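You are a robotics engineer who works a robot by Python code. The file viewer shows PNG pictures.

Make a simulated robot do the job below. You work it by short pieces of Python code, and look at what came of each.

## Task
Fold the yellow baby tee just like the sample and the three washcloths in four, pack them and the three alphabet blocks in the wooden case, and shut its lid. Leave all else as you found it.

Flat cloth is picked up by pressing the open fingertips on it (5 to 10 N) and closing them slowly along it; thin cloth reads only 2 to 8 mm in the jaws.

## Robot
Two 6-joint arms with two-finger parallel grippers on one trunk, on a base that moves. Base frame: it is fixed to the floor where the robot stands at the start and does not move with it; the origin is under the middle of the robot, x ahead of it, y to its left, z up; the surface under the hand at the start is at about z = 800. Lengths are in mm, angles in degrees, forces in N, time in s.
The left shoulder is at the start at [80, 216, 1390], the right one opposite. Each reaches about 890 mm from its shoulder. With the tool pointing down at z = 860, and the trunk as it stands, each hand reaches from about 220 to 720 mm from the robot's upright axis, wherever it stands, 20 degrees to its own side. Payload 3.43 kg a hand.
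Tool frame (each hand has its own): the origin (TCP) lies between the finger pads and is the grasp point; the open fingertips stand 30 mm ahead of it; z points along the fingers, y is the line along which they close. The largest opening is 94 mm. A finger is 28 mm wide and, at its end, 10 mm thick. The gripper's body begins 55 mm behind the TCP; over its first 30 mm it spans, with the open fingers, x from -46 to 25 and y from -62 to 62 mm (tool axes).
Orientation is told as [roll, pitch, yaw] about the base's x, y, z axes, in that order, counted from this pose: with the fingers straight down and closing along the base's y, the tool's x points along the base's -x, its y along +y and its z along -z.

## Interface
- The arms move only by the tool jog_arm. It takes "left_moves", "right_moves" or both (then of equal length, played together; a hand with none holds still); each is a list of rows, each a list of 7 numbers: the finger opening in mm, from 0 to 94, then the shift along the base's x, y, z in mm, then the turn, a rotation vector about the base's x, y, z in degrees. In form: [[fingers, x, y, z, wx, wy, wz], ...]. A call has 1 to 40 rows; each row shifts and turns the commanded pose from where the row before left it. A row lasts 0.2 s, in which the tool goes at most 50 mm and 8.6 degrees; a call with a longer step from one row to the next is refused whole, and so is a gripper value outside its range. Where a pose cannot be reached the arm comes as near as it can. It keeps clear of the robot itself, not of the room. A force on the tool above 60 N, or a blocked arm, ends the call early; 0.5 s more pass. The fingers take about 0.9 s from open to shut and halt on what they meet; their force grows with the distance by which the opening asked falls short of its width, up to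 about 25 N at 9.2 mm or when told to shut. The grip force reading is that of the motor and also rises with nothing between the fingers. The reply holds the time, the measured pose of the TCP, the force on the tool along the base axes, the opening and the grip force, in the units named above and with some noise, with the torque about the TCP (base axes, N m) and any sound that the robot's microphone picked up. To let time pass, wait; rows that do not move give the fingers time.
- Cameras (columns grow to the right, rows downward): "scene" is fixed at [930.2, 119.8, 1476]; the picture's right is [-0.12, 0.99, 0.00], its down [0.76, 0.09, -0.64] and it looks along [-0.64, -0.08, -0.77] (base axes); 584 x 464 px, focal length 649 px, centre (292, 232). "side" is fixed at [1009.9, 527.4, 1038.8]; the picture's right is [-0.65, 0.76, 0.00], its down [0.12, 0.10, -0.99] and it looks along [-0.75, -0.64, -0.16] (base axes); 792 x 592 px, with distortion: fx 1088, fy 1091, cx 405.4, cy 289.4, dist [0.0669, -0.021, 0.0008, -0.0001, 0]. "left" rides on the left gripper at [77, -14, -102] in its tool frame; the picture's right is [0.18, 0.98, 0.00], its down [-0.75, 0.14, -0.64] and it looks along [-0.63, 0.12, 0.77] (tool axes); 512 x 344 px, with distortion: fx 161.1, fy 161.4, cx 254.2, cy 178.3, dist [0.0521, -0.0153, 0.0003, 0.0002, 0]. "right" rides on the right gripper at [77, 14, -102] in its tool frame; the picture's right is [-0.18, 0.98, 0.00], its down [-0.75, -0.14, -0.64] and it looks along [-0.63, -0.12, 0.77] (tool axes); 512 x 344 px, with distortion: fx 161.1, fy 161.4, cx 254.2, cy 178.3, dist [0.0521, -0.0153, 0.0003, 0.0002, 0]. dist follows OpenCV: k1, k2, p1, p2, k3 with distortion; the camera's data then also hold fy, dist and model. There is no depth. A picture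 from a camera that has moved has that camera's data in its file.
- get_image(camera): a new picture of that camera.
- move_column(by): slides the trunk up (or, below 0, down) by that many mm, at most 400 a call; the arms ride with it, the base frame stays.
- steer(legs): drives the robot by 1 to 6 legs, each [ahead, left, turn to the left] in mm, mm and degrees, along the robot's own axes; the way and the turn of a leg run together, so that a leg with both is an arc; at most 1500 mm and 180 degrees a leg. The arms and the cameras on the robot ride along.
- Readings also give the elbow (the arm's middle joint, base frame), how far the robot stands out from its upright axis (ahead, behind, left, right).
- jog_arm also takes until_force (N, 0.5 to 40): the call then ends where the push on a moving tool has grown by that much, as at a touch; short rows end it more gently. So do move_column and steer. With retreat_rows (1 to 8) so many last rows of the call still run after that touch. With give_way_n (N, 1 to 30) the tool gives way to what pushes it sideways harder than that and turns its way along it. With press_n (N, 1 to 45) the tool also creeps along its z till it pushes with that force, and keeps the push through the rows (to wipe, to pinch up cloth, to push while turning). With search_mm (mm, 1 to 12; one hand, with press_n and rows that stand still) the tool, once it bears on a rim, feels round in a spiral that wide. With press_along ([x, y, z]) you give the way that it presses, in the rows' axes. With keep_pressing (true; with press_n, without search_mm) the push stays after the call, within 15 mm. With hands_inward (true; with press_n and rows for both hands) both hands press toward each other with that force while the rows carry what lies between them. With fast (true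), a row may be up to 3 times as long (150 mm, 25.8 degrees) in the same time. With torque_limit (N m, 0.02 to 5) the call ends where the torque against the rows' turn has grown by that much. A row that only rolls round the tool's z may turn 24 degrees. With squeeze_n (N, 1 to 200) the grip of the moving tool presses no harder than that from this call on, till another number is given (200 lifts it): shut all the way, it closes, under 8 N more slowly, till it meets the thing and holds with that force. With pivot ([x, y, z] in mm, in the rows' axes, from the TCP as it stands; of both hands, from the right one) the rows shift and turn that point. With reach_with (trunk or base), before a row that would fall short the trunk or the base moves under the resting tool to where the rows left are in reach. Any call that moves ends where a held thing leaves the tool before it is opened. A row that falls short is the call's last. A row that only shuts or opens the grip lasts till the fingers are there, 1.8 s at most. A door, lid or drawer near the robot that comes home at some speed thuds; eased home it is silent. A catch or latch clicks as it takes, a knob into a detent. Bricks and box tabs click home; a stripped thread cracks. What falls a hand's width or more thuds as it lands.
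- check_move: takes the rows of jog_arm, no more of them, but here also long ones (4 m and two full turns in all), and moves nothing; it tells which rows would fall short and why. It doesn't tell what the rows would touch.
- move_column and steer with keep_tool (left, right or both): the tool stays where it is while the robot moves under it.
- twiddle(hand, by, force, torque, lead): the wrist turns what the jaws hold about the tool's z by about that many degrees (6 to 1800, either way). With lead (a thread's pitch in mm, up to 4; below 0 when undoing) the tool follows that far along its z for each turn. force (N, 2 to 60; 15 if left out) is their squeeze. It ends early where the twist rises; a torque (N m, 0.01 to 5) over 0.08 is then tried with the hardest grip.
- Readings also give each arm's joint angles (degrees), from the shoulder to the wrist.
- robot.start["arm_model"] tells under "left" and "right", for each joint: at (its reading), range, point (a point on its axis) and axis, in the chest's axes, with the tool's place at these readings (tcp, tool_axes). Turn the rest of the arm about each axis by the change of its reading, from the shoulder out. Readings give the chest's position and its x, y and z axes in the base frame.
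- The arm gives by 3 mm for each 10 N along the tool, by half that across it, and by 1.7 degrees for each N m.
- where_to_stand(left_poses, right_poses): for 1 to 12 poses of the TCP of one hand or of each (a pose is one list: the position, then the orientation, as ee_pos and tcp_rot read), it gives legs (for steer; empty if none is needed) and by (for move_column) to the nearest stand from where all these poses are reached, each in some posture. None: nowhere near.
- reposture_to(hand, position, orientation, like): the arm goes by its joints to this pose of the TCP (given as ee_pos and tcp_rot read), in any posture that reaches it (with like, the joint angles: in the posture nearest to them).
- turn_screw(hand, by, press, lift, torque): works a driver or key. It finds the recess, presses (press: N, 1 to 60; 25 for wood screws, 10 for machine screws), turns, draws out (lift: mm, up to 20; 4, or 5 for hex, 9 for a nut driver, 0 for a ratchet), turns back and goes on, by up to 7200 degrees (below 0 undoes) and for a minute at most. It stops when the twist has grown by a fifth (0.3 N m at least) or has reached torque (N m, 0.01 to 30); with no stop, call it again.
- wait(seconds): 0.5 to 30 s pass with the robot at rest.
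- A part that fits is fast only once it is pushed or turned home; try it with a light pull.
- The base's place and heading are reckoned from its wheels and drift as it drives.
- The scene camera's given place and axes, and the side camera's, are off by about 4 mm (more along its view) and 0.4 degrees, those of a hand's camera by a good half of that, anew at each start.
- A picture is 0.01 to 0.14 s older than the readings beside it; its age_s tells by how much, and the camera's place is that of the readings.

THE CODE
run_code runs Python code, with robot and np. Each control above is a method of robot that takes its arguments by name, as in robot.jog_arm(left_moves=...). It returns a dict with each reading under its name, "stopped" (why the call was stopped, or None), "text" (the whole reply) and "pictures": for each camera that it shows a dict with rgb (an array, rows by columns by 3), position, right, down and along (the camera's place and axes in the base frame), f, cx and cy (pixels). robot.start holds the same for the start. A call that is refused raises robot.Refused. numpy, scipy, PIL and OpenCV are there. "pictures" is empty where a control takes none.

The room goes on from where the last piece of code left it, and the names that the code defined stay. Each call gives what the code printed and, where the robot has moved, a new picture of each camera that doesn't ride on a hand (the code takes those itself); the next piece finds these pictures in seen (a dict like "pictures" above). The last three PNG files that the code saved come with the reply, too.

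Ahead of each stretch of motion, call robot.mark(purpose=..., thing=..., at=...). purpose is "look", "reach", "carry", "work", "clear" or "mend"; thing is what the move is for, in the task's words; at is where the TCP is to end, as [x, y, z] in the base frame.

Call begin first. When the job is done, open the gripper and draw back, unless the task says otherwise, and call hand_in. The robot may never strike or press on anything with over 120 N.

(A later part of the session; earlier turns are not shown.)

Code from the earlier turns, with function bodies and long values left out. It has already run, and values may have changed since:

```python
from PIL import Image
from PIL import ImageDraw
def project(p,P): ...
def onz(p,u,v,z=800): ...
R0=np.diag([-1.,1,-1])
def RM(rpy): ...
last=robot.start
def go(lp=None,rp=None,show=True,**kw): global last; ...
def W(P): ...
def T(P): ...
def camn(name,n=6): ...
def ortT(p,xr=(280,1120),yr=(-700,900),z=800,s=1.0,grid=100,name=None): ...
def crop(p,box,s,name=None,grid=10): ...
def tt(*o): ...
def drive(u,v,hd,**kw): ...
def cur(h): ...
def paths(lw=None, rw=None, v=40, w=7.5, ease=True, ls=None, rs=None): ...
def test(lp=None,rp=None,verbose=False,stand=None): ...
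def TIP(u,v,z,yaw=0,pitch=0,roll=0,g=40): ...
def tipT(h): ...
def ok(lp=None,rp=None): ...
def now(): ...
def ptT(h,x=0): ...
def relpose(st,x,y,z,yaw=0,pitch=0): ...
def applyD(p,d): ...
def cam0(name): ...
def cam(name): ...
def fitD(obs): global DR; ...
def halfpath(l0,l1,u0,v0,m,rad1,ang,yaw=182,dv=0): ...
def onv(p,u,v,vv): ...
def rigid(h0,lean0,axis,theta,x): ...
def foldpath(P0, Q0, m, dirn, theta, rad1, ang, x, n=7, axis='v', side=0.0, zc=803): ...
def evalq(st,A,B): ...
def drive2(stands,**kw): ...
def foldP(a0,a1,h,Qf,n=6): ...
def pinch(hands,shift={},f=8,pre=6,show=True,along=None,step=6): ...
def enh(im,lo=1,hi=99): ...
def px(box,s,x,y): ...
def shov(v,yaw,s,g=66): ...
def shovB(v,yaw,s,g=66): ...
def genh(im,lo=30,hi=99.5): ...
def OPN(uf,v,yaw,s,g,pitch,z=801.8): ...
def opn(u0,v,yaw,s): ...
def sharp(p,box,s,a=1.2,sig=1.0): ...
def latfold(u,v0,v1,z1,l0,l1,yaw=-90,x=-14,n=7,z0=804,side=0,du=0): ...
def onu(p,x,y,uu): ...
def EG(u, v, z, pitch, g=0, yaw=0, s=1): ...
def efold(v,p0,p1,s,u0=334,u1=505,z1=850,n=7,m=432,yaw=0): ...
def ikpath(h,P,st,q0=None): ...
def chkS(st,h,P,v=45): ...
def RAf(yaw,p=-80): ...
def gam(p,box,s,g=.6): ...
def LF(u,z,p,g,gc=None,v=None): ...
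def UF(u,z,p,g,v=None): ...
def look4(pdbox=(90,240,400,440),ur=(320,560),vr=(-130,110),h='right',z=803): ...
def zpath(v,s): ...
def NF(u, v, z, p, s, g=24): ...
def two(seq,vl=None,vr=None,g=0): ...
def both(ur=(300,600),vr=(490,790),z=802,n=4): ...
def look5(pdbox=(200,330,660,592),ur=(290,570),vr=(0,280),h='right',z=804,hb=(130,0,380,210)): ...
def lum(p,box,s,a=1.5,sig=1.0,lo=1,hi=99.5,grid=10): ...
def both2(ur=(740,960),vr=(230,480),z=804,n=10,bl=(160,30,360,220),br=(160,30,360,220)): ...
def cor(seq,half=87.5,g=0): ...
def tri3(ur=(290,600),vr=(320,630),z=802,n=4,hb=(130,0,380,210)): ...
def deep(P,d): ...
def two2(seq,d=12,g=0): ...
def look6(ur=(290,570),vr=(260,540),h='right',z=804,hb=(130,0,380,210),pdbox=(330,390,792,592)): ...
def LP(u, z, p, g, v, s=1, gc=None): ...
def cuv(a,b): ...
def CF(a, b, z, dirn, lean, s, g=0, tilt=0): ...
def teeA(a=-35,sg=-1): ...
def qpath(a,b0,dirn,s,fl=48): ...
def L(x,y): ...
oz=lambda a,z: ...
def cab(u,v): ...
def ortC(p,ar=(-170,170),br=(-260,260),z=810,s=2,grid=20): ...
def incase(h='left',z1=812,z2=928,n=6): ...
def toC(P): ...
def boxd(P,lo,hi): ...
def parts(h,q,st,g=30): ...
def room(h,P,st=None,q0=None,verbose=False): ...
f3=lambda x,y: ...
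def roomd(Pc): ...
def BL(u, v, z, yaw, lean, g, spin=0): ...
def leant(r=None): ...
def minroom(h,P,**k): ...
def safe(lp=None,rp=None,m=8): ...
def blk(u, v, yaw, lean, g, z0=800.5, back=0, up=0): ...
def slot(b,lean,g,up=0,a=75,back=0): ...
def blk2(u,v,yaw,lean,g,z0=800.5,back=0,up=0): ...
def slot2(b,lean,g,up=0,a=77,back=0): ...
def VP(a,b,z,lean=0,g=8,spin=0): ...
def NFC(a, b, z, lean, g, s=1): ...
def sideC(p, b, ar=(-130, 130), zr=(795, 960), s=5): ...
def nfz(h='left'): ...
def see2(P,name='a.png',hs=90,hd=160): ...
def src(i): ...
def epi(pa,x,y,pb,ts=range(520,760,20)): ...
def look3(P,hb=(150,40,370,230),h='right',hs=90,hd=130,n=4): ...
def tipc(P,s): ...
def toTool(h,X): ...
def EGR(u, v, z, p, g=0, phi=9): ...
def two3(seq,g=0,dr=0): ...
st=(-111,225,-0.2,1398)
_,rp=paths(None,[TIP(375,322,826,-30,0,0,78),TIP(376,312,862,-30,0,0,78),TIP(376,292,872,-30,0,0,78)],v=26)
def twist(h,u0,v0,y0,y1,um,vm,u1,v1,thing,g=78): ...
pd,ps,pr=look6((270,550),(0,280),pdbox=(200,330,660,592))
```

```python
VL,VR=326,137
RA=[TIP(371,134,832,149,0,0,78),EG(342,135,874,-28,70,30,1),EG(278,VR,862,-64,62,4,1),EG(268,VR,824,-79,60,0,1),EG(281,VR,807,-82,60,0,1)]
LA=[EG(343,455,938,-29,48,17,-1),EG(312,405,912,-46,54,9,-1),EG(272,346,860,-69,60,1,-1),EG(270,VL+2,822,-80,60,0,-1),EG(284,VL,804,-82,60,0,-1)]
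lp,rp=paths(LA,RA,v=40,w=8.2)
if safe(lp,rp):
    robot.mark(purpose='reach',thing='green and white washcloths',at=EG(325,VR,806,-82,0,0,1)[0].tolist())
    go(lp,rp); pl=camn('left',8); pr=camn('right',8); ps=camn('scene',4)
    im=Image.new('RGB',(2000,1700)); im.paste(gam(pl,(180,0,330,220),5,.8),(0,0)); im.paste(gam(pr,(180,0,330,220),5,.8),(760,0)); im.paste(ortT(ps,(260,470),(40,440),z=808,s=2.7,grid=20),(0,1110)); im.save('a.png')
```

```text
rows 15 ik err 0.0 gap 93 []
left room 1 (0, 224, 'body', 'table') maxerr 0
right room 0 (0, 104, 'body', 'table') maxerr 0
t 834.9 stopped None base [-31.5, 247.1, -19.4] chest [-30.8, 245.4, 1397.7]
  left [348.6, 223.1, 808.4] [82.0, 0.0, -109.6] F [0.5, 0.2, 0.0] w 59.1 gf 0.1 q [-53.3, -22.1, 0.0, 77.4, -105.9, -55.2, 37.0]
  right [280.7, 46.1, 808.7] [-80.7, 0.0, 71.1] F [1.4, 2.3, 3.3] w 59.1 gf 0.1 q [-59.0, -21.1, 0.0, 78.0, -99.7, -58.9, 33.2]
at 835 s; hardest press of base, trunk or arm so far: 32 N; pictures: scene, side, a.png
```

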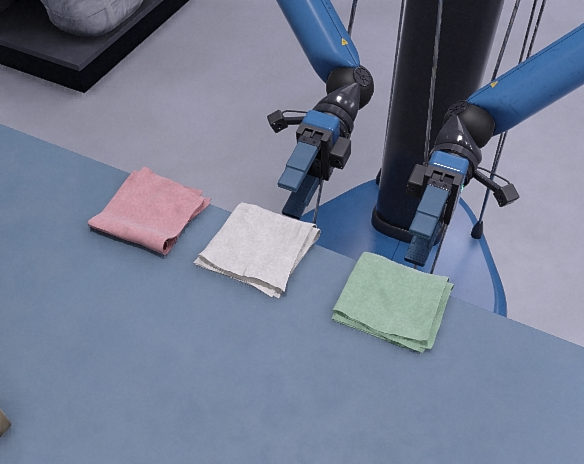

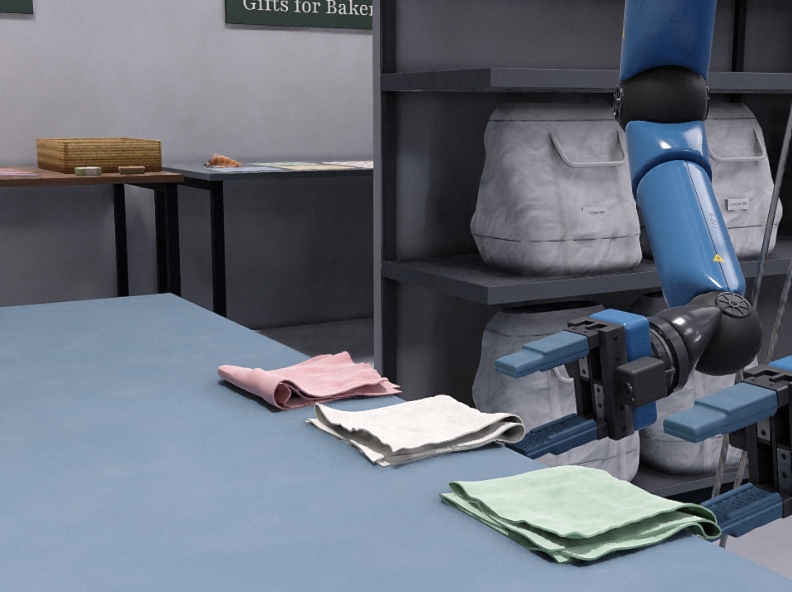

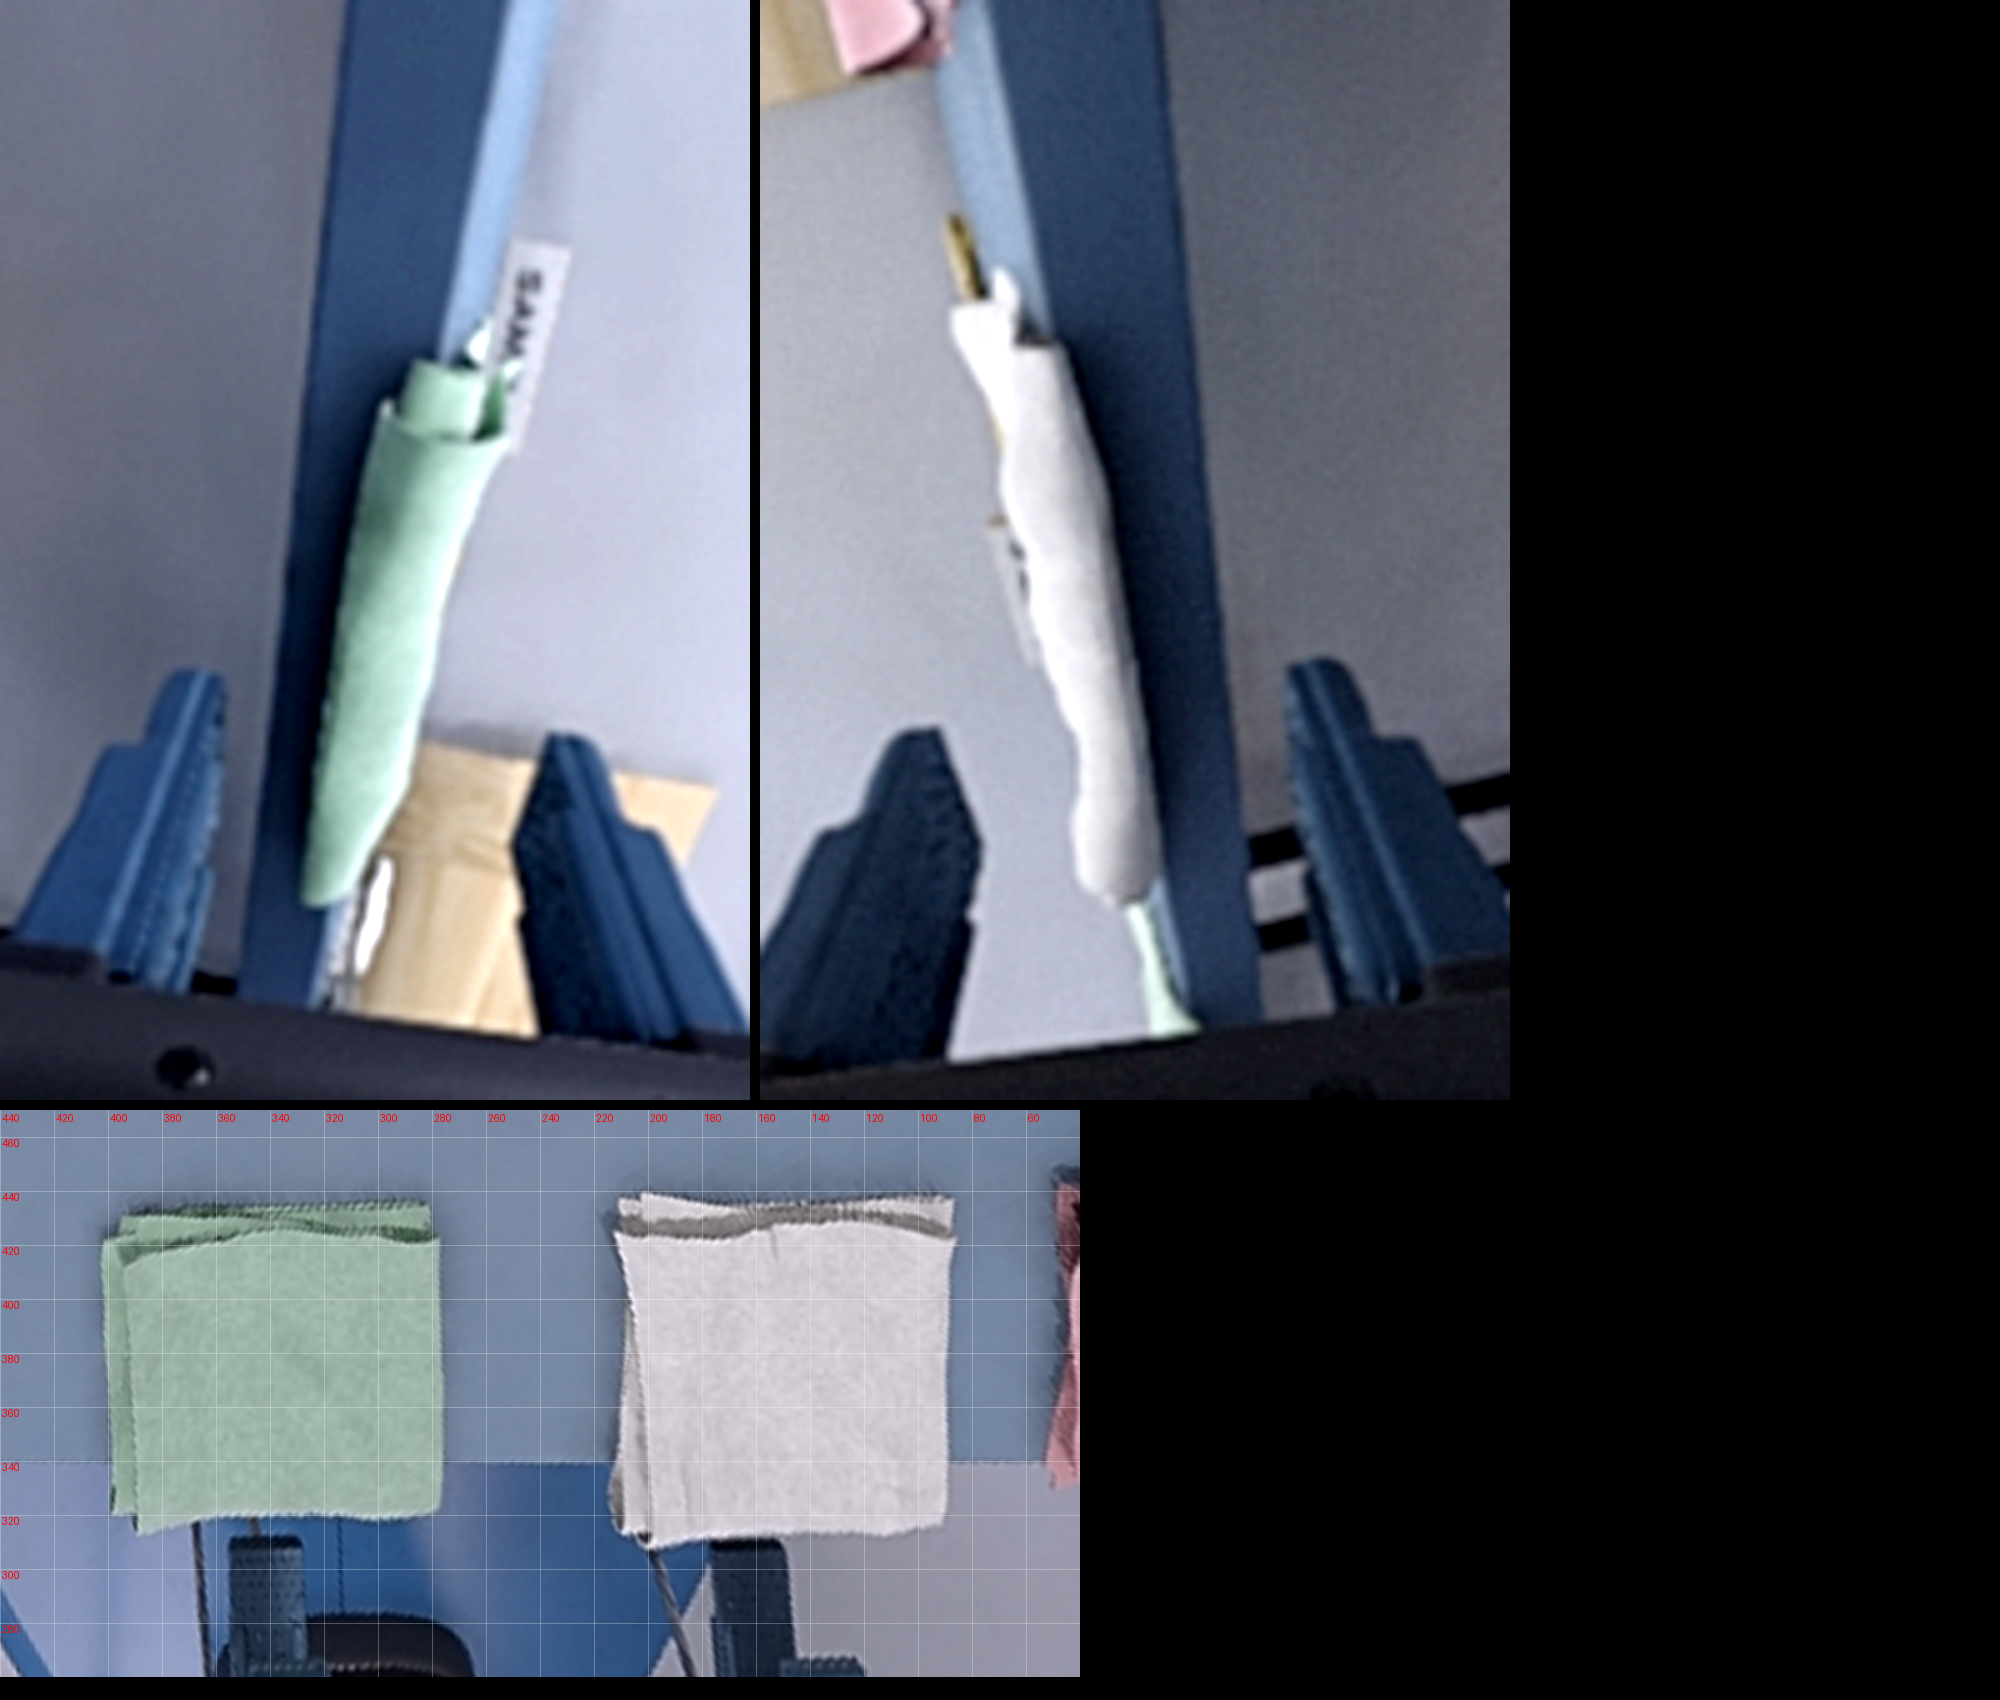

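```python
ps=camn('scene',8); pd=camn('side',6)
def corners(h):
    p,Q,g=cur(h); g=last[h+'_grip_width']; p=np.array(last[h+'_ee_pos']); M_=RM(last[h+'_tcp_rot']).as_matrix()@R0
    return np.array([p+M_@np.array([x,y,30]) for y in(-g/2-10,-g/2,g/2,g/2+10) for x in(-14,14)])
im=Image.new('RGB',(1900,1500))
def ov(p,box,s,pts):
    c=crop(p,box,s,None,0); d=ImageDraw.Draw(c)
    for x,y in project(p,pts)[:,:2]:
        X,Y=(x+.5-box[0])*s,(y+.5-box[1])*s; d.ellipse([X-3,Y-3,X+3,Y+3],fill=(255,0,0))
    return c
E_=W(np.array([[u,v,800.5] for v in range(30,440,12) for u in(328,336)]))
pts=np.vstack([corners('left'),corners('right'),E_])
im.paste(ov(ps,(265,165,455,305),9,pts),(0,0)); im.save('a.png')
ov(pd,(470,340,792,560),5,pts).save('b.png')
```

```text
at 835 s; hardest press of base, trunk or arm so far: 32 N; pictures: a.png, b.png
```

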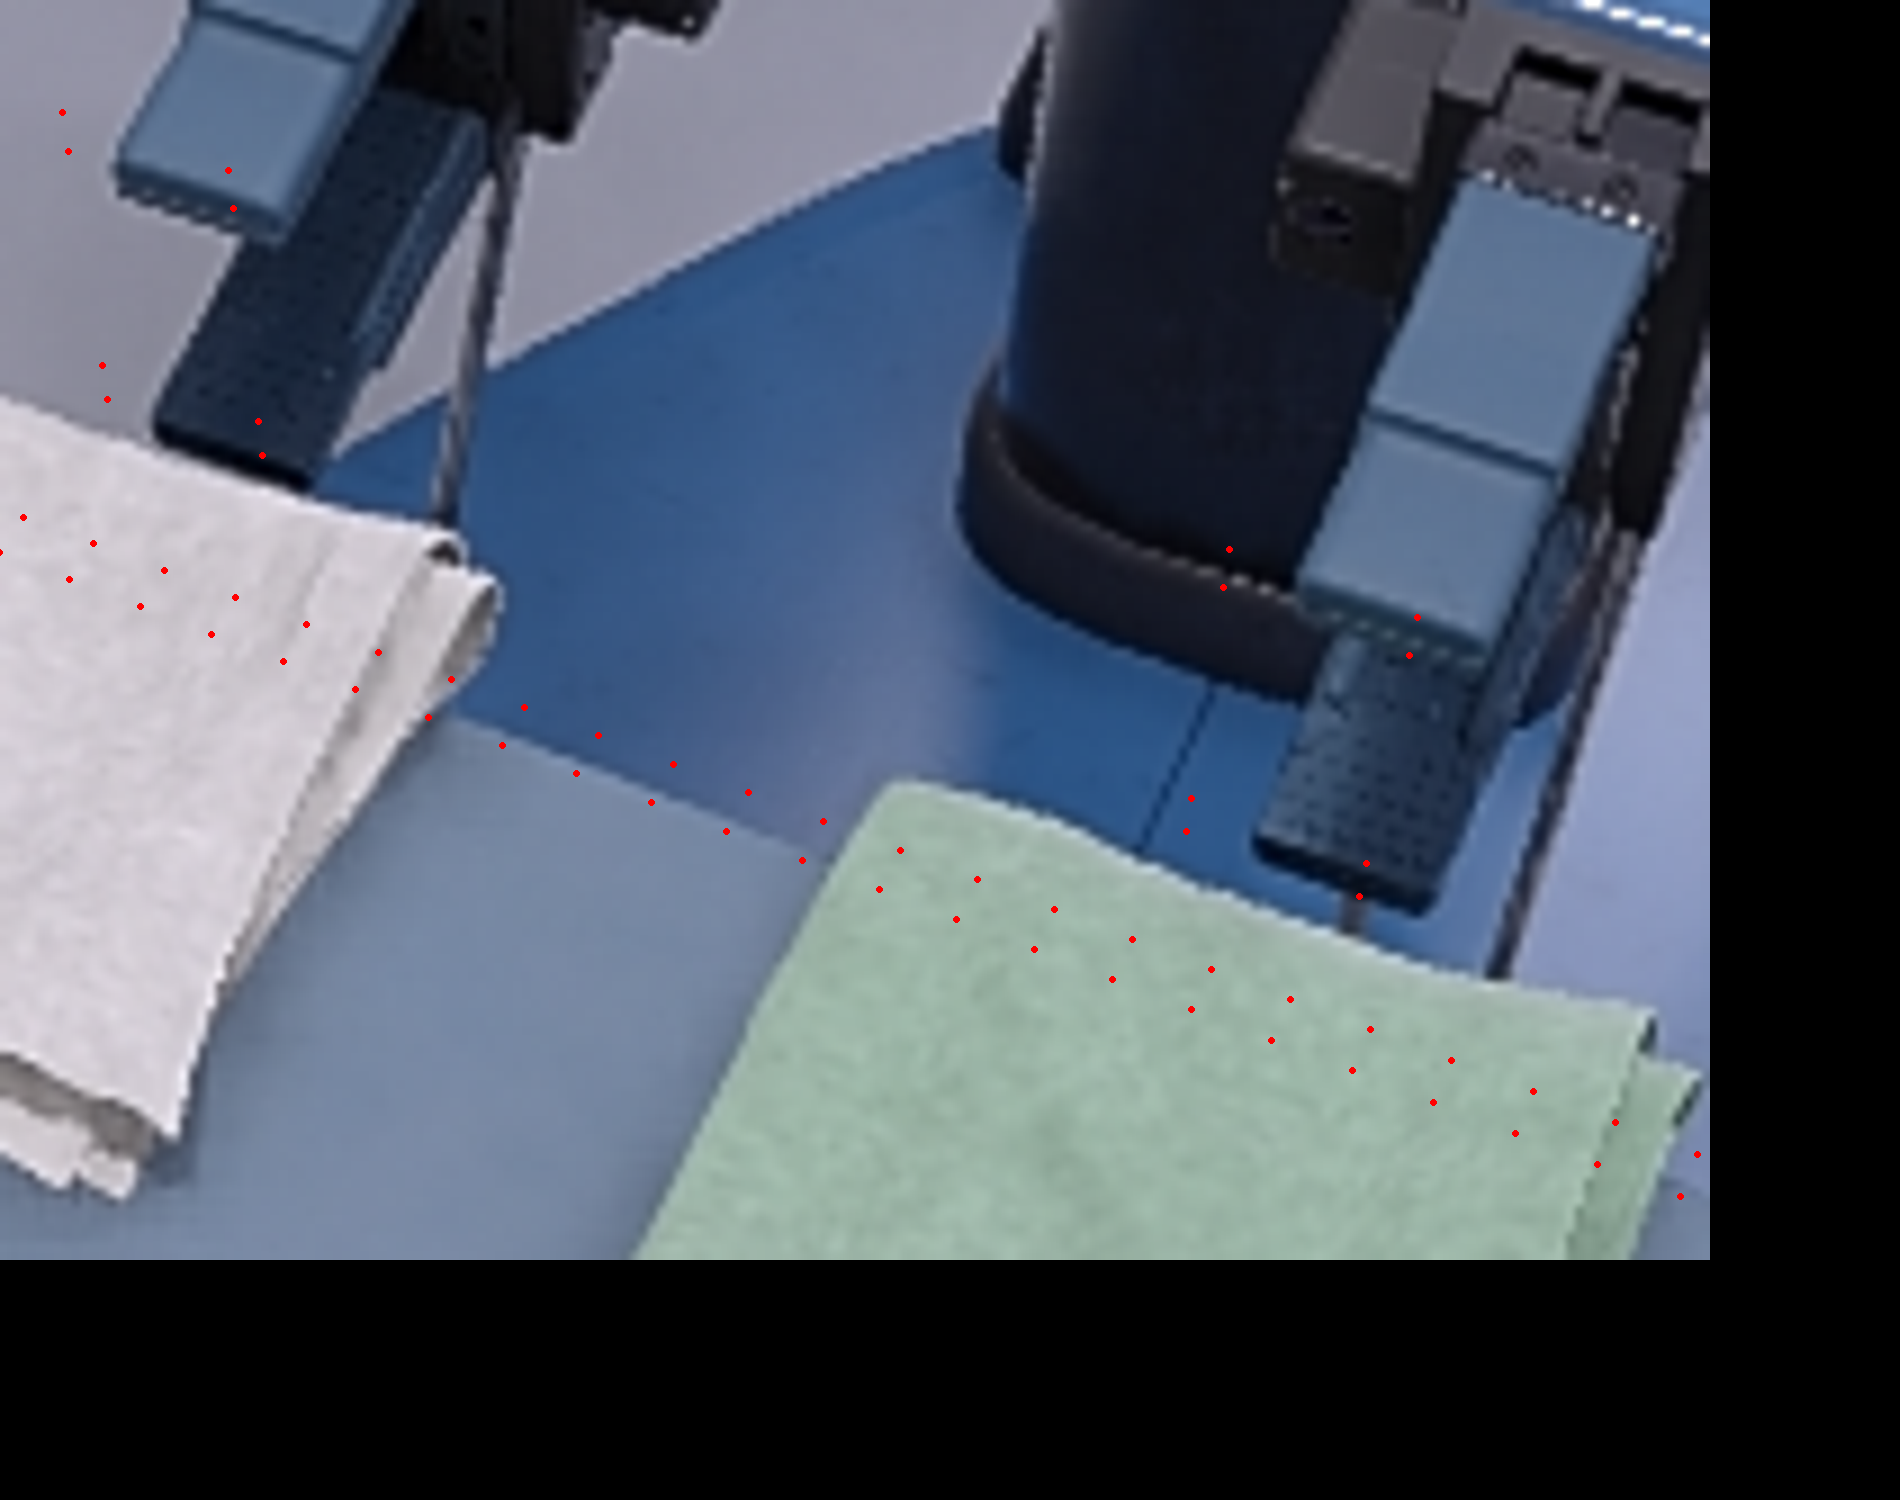

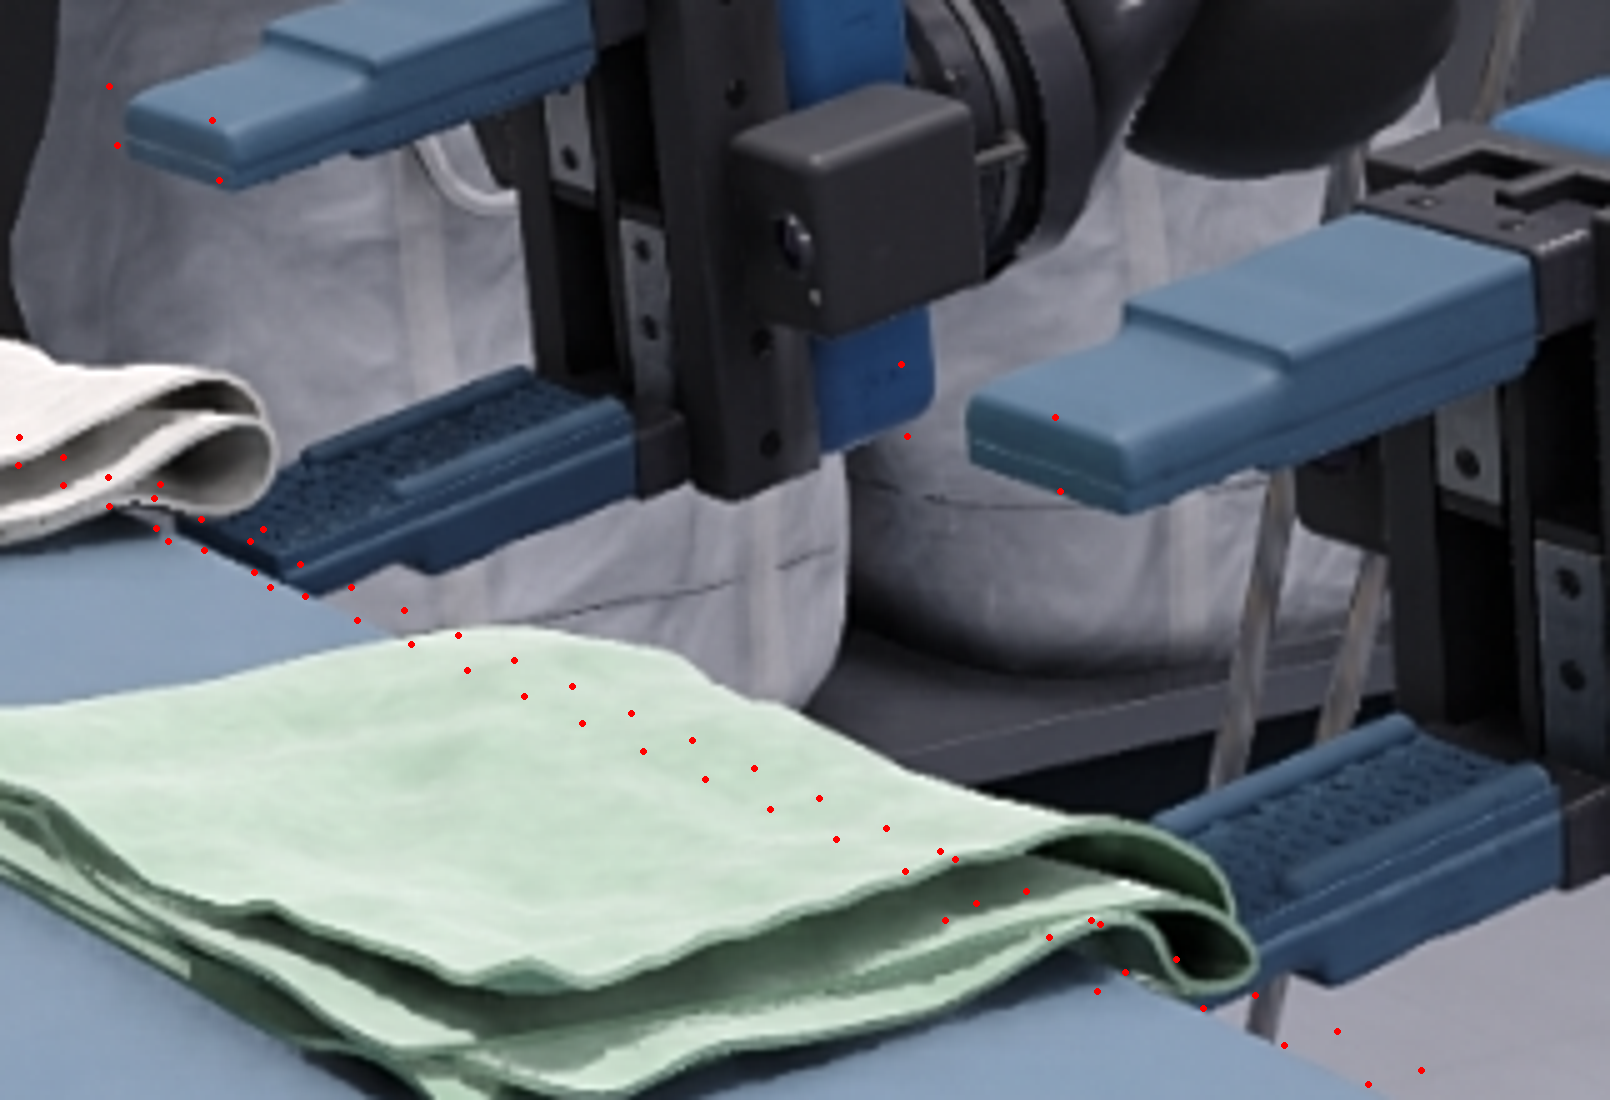

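```python
VR=139
seqL=[(297,804,60),(312,804,60),(325,804,56),(330,804,44),(331,804.5,30),(331.5,805,16),(331.5,805.5,0),(331.5,805.5,0)]
seqR=[(294,807,60),(309,807,60),(322,807,56),(327,807,44),(328,807,30),(328.5,807,16),(328.5,807,0),(328.5,807,0)]
lp=[EG(u,VL,z,-82,g,0,-1) for u,z,g in seqL]; rp=[EG(u,VR,z,-82,g,0,1) for u,z,g in seqR]
if ok(lp,rp):
    go(lp,rp,squeeze_n=16); pl=camn('left',8); pr=camn('right',8); ps=camn('scene',4)
    im=Image.new('RGB',(2000,1700)); im.paste(gam(pl,(180,0,330,220),5,.8),(0,0)); im.paste(gam(pr,(180,0,330,220),5,.8),(760,0)); im.paste(ortT(ps,(260,470),(40,440),z=808,s=2.7,grid=20),(0,1110)); im.save('a.png')
```

```text
rows 8 ik err 0.0 gap 91 []
t 838.9 stopped None base [-31.5, 247.1, -19.4] chest [-30.6, 245.5, 1397.7]
  left [393.3, 207.5, 809.7] [82.1, -0.1, -109.6] F [1.1, 1.1, -2.5] w 7.5 gf 16.2 q [-40.4, -17.9, 0.0, 75.0, -115.0, -44.6, 39.8]
  right [325.8, 31.8, 808.9] [-80.6, 0.0, 71.0] F [0.1, 2.2, 3.4] w 4.8 gf 15.3 q [-46.2, -17.1, 0.0, 75.5, -107.1, -48.0, 34.4]
at 839 s; hardest press of base, trunk or arm so far: 32 N; pictures: scene, side, a.png
```

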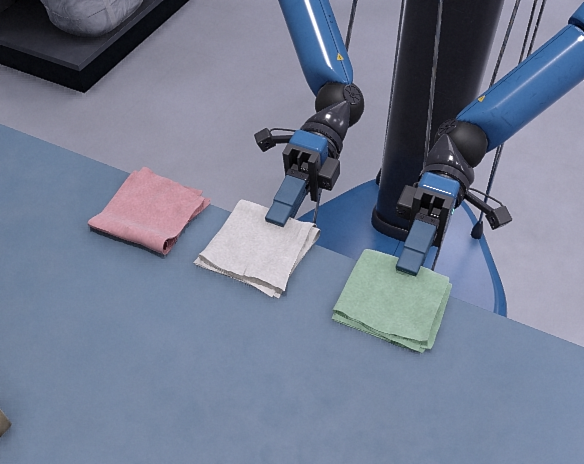

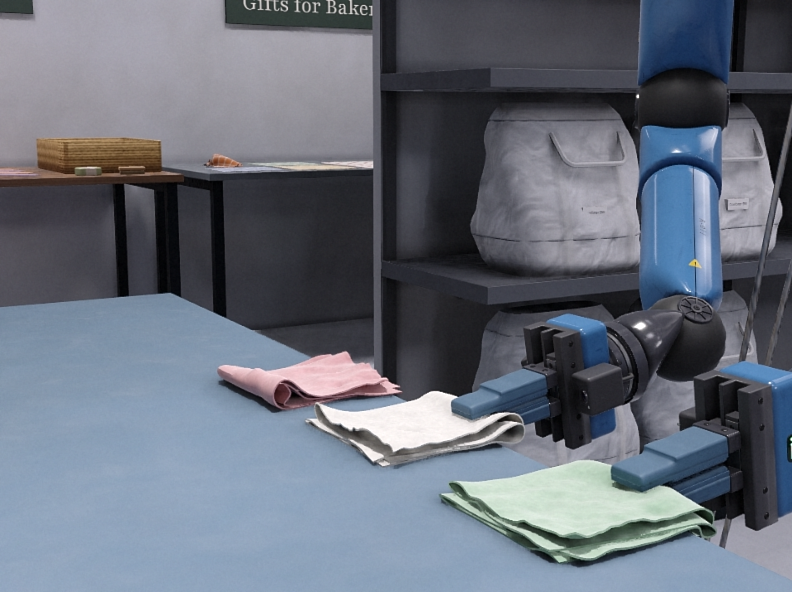

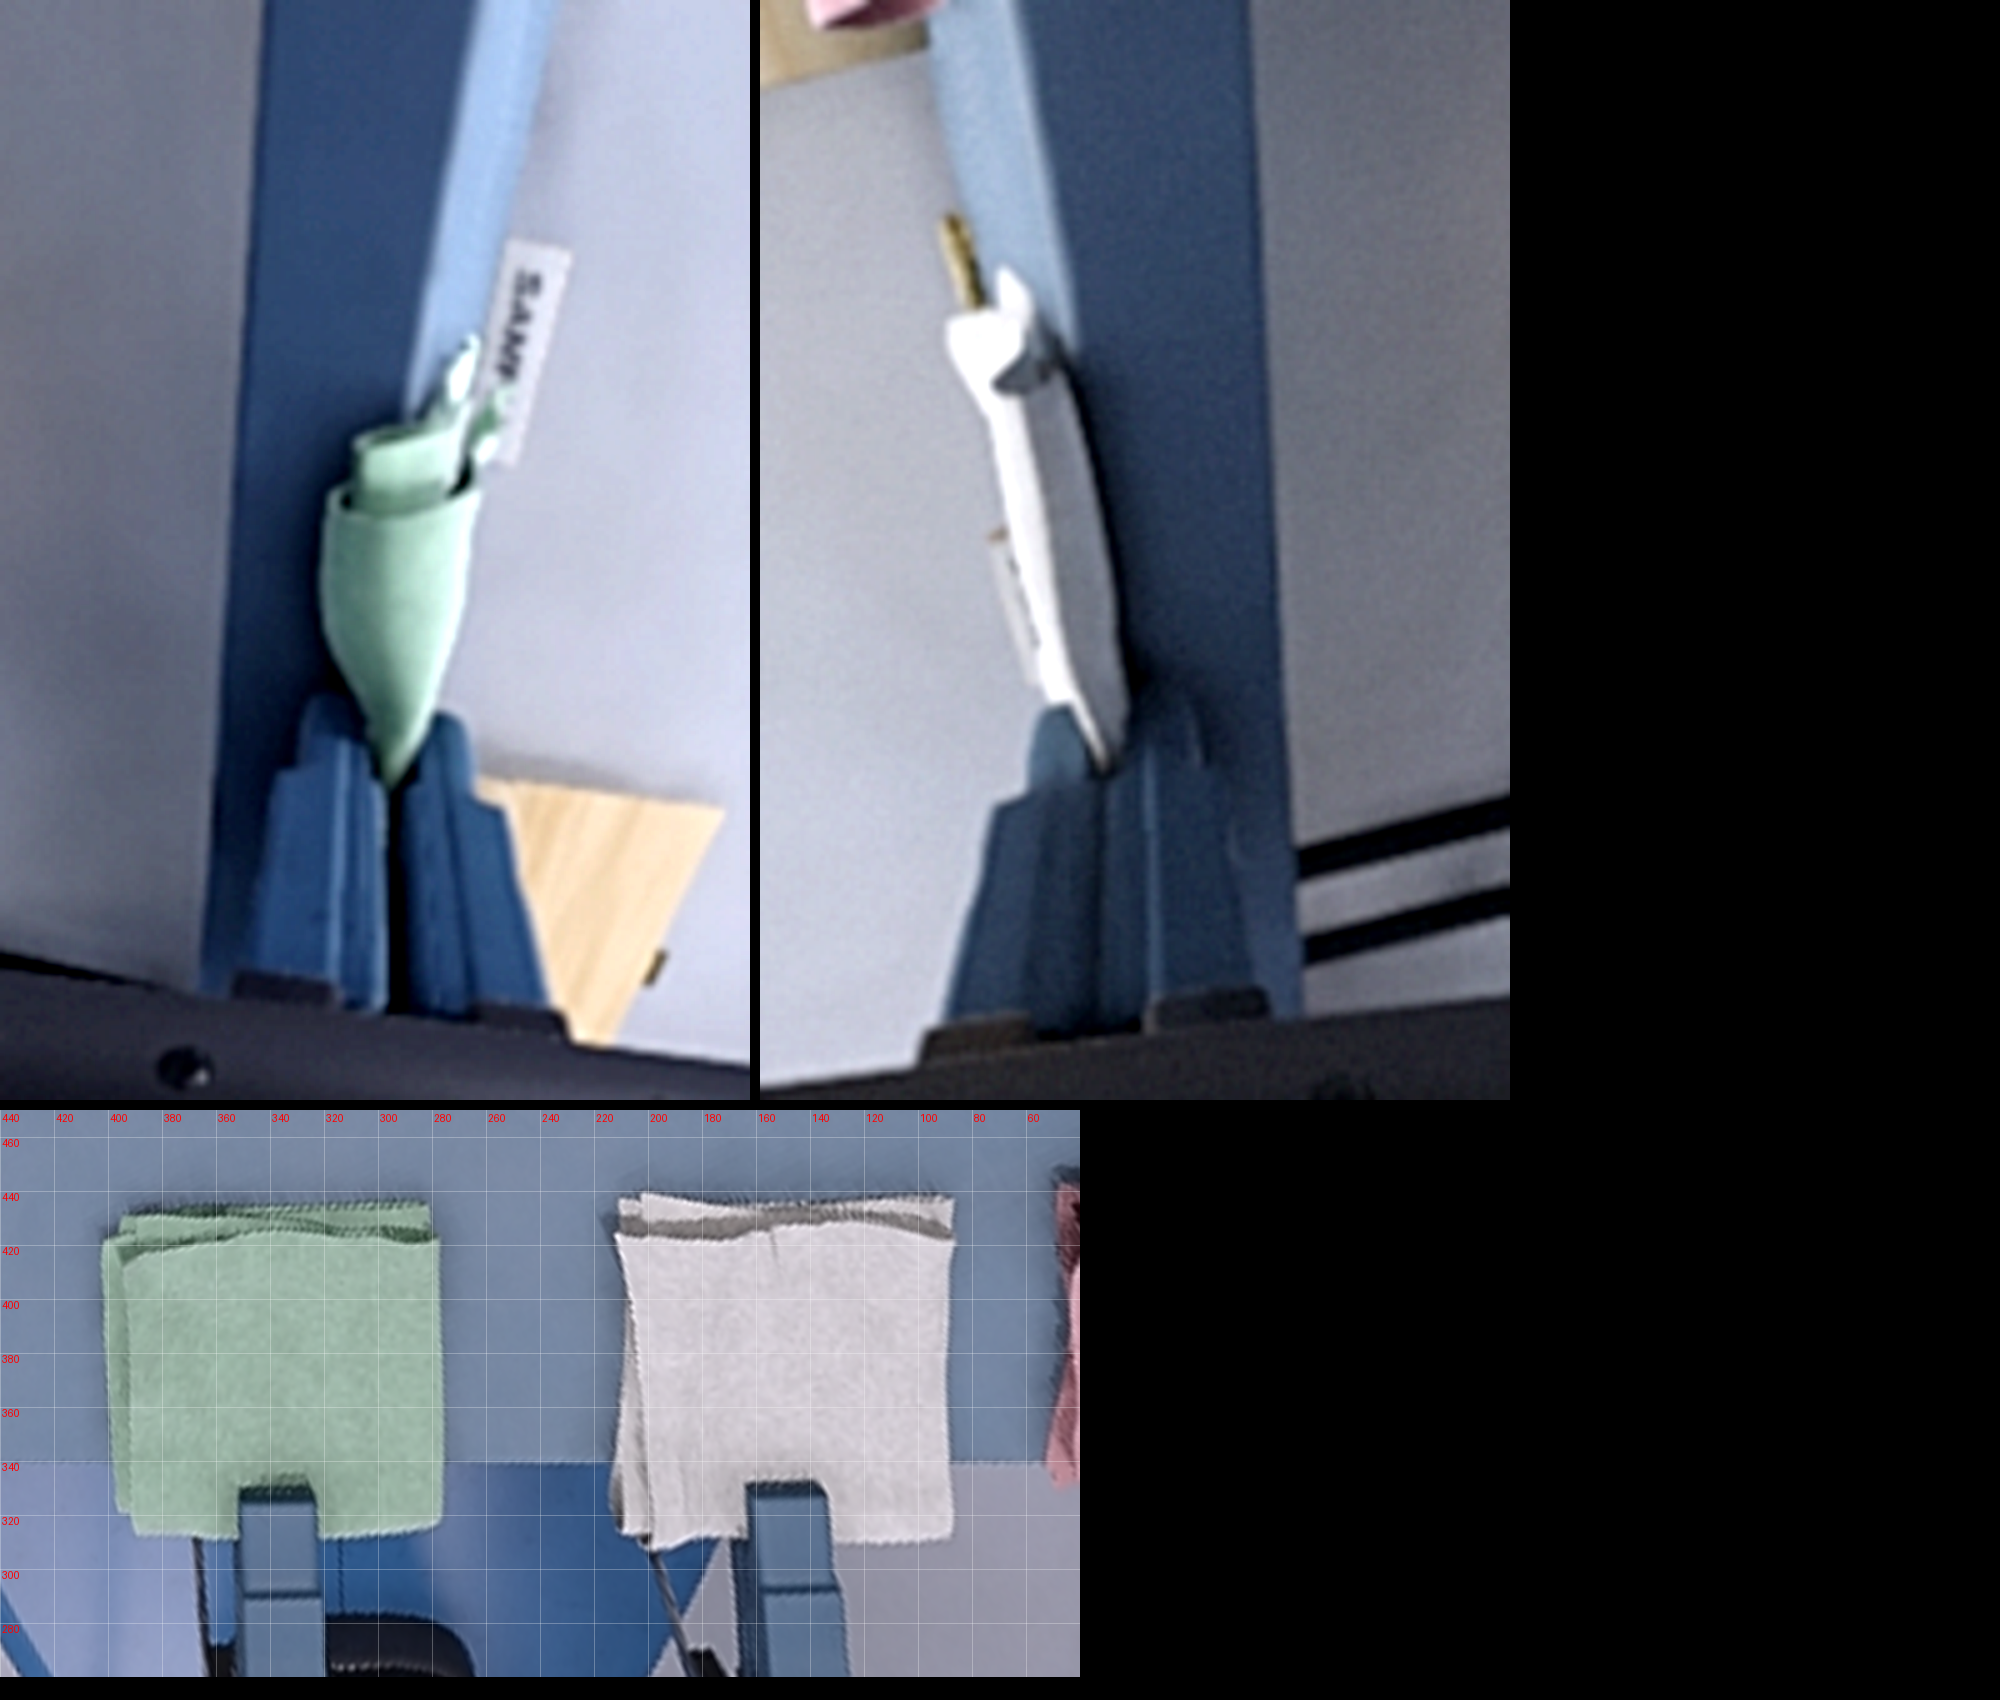

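```python
LA=[EG(u,VL,z,p,0,0,-1) for u,z,p in[(338,834,-72),(358,884,-54),(382,945,-44),(405,1010,-42)]]
RA=[EG(u,VR,z,p,0,0,1) for u,z,p in[(335,835,-72),(356,884,-54),(382,945,-44),(405,1010,-42)]]
lp,rp=paths(LA,RA,v=26,w=7)
if ok(lp,rp):
    robot.mark(purpose='carry',thing='green and white washcloths',at=CF(-58,105,832,90,40,1)[0].tolist())
    go(lp,rp); pd=camn('side',2); ps=camn('scene',2); pl=camn('left',3); pr=camn('right',3)
    im=Image.new('RGB',(2000,1500)); im.paste(sharp(pd,(300,60,700,340),3,.5),(0,0)); im.paste(sharp(ps,(210,80,460,270),3,.5),(1220,0)); im.paste(gam(pl,(130,20,380,220),3,.9),(0,860)); im.paste(gam(pr,(130,20,380,220),3,.9),(760,860)); im.save('a.png')
```

```text
rows 11 ik err 0.0 gap 91 []
t 841.6 stopped None base [-31.5, 247.1, -19.4] chest [-30.2, 245.4, 1397.7]
  left [471.8, 179.7, 1032.0] [42.1, -0.1, -109.6] F [-0.6, 0.3, -1.2] w 6.3 gf 14.6 q [-21.8, -3.0, 0.0, 127.7, -14.1, -84.8, -72.4]
  right [407.7, 2.5, 1030.4] [-40.7, -0.3, 70.8] F [0.1, 0.9, 1.5] w 4.5 gf 15.2 q [-24.8, -1.6, 0.0, 126.6, -15.7, -87.0, -69.6]
at 843 s; hardest press of base, trunk or arm so far: 32 N; pictures: scene, side, a.png
```

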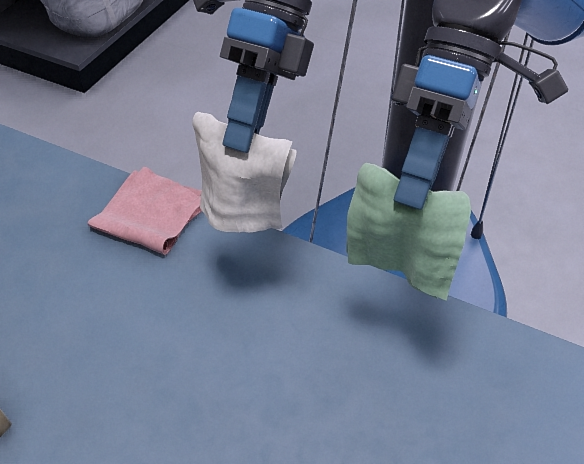

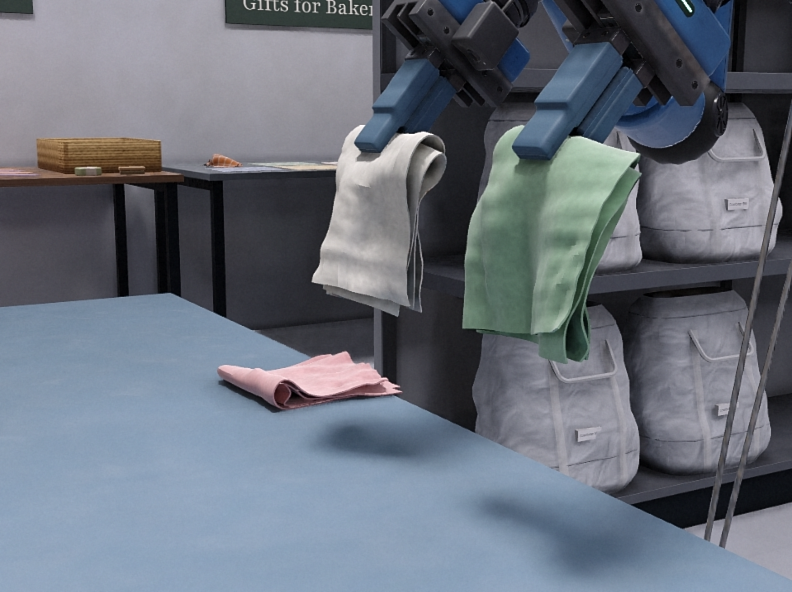

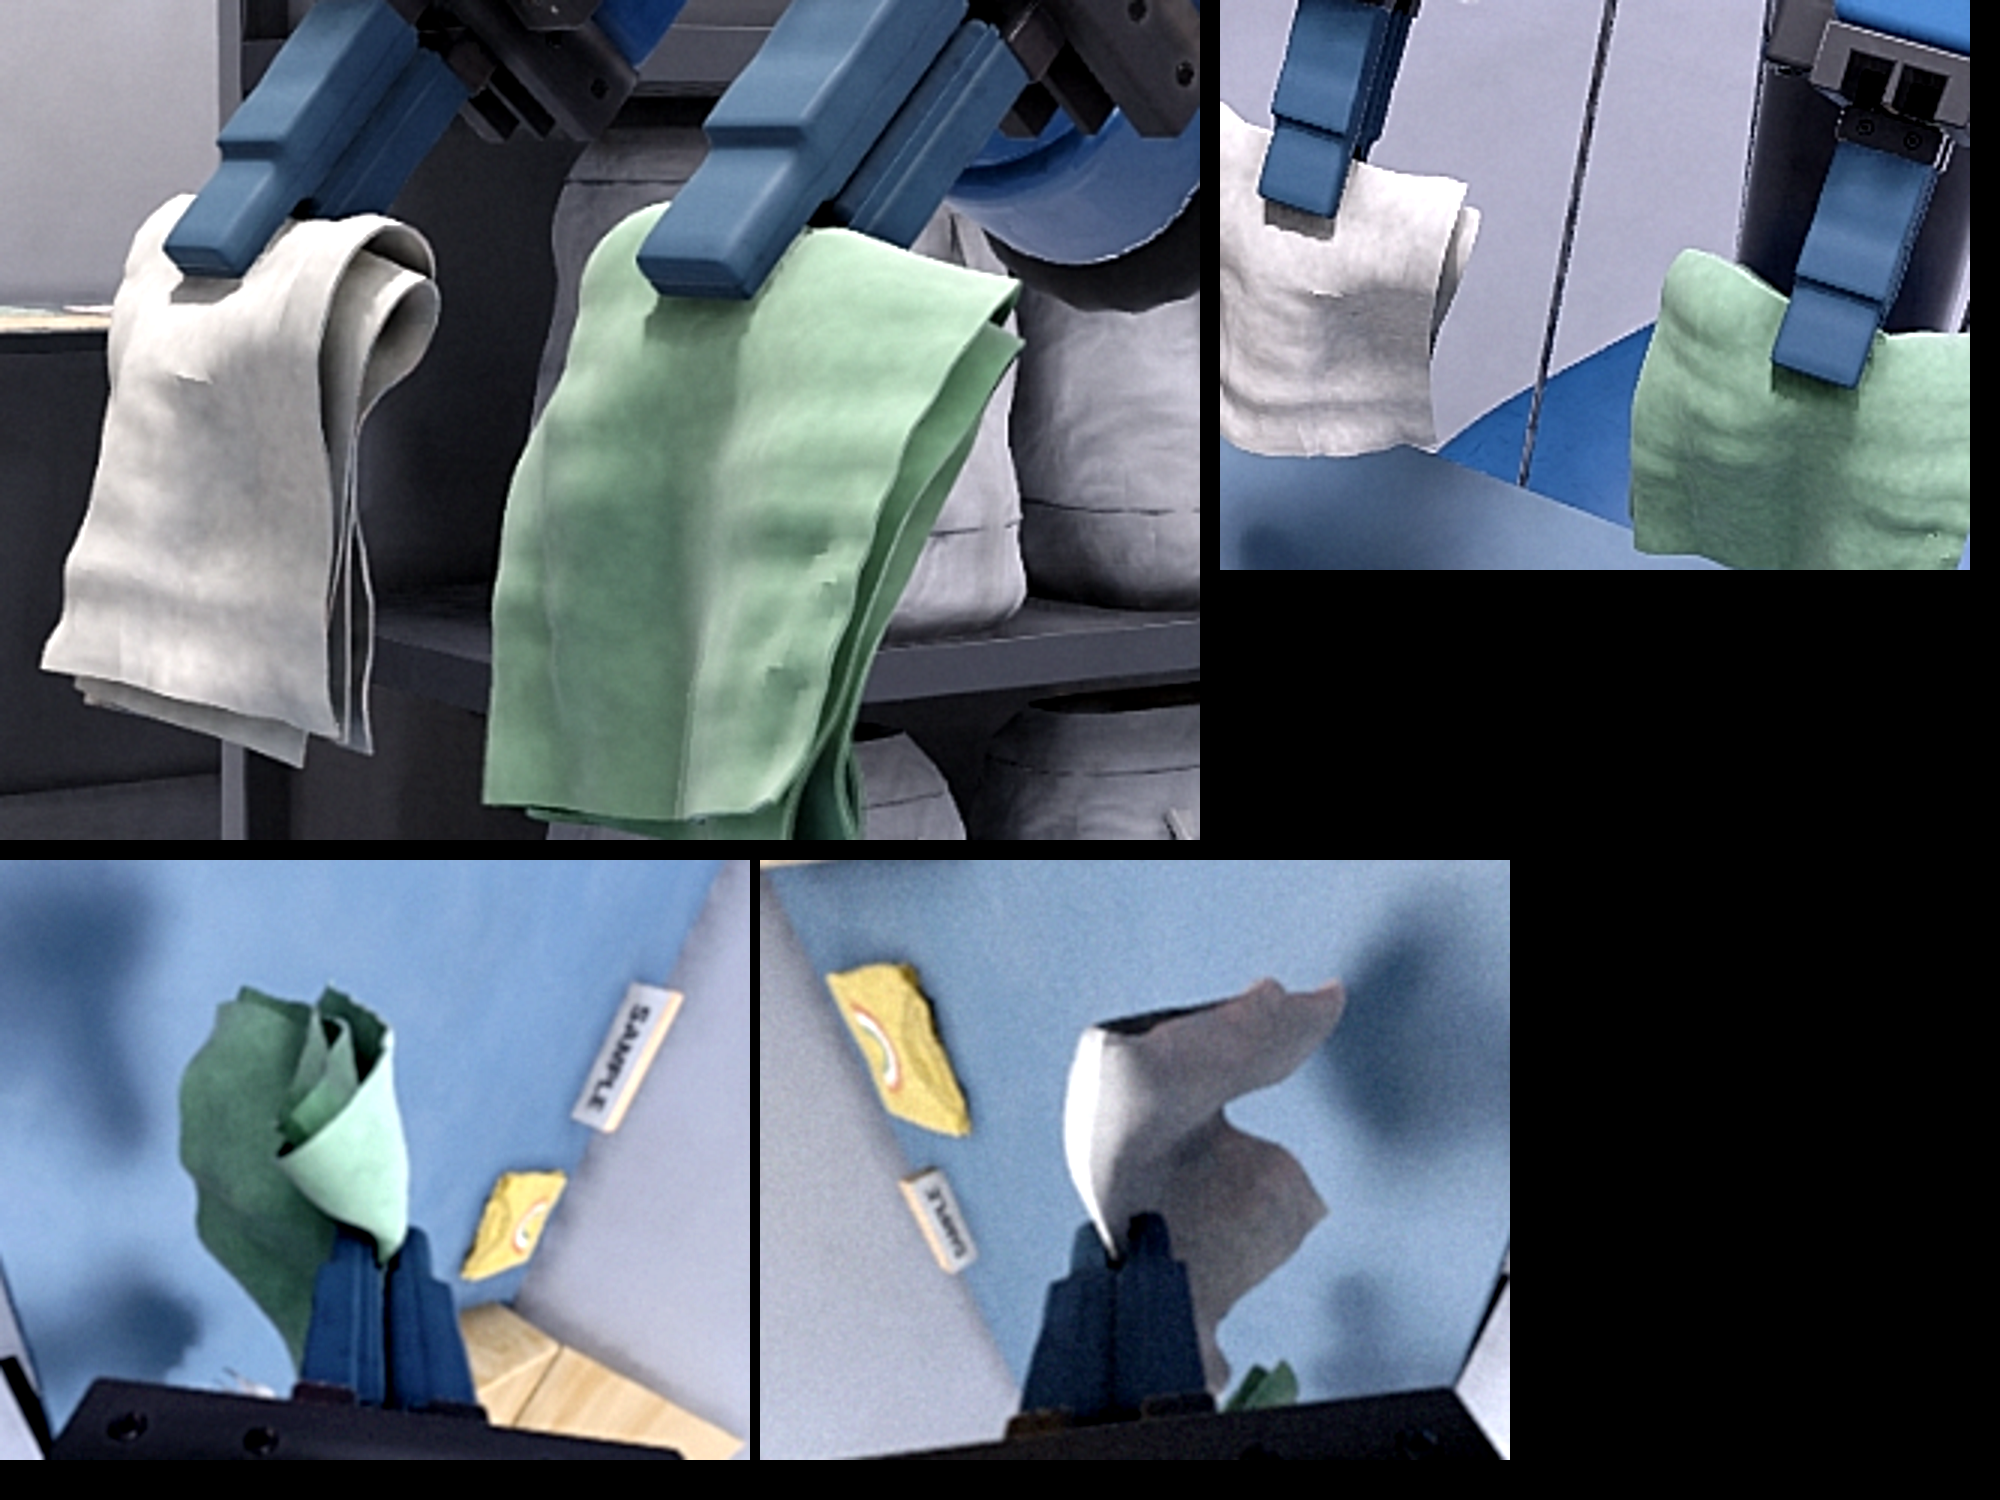

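```python
pd=camn('side',3); ps=camn('scene',3); pl=camn('left',4); pr=camn('right',4)
im=Image.new('RGB',(2000,1700)); im.paste(crop(pd,(300,90,660,380),3,None,20),(0,0)); im.paste(crop(ps,(180,90,480,310),3,None,20),(1090,0)); im.paste(crop(pl,(160,30,330,220),4,None,20),(0,900)); im.paste(crop(pr,(200,30,370,220),4,None,20),(760,900)); im.save('a.png')
```

```text
at 843 s; hardest press of base, trunk or arm so far: 32 N; pictures: a.png
```

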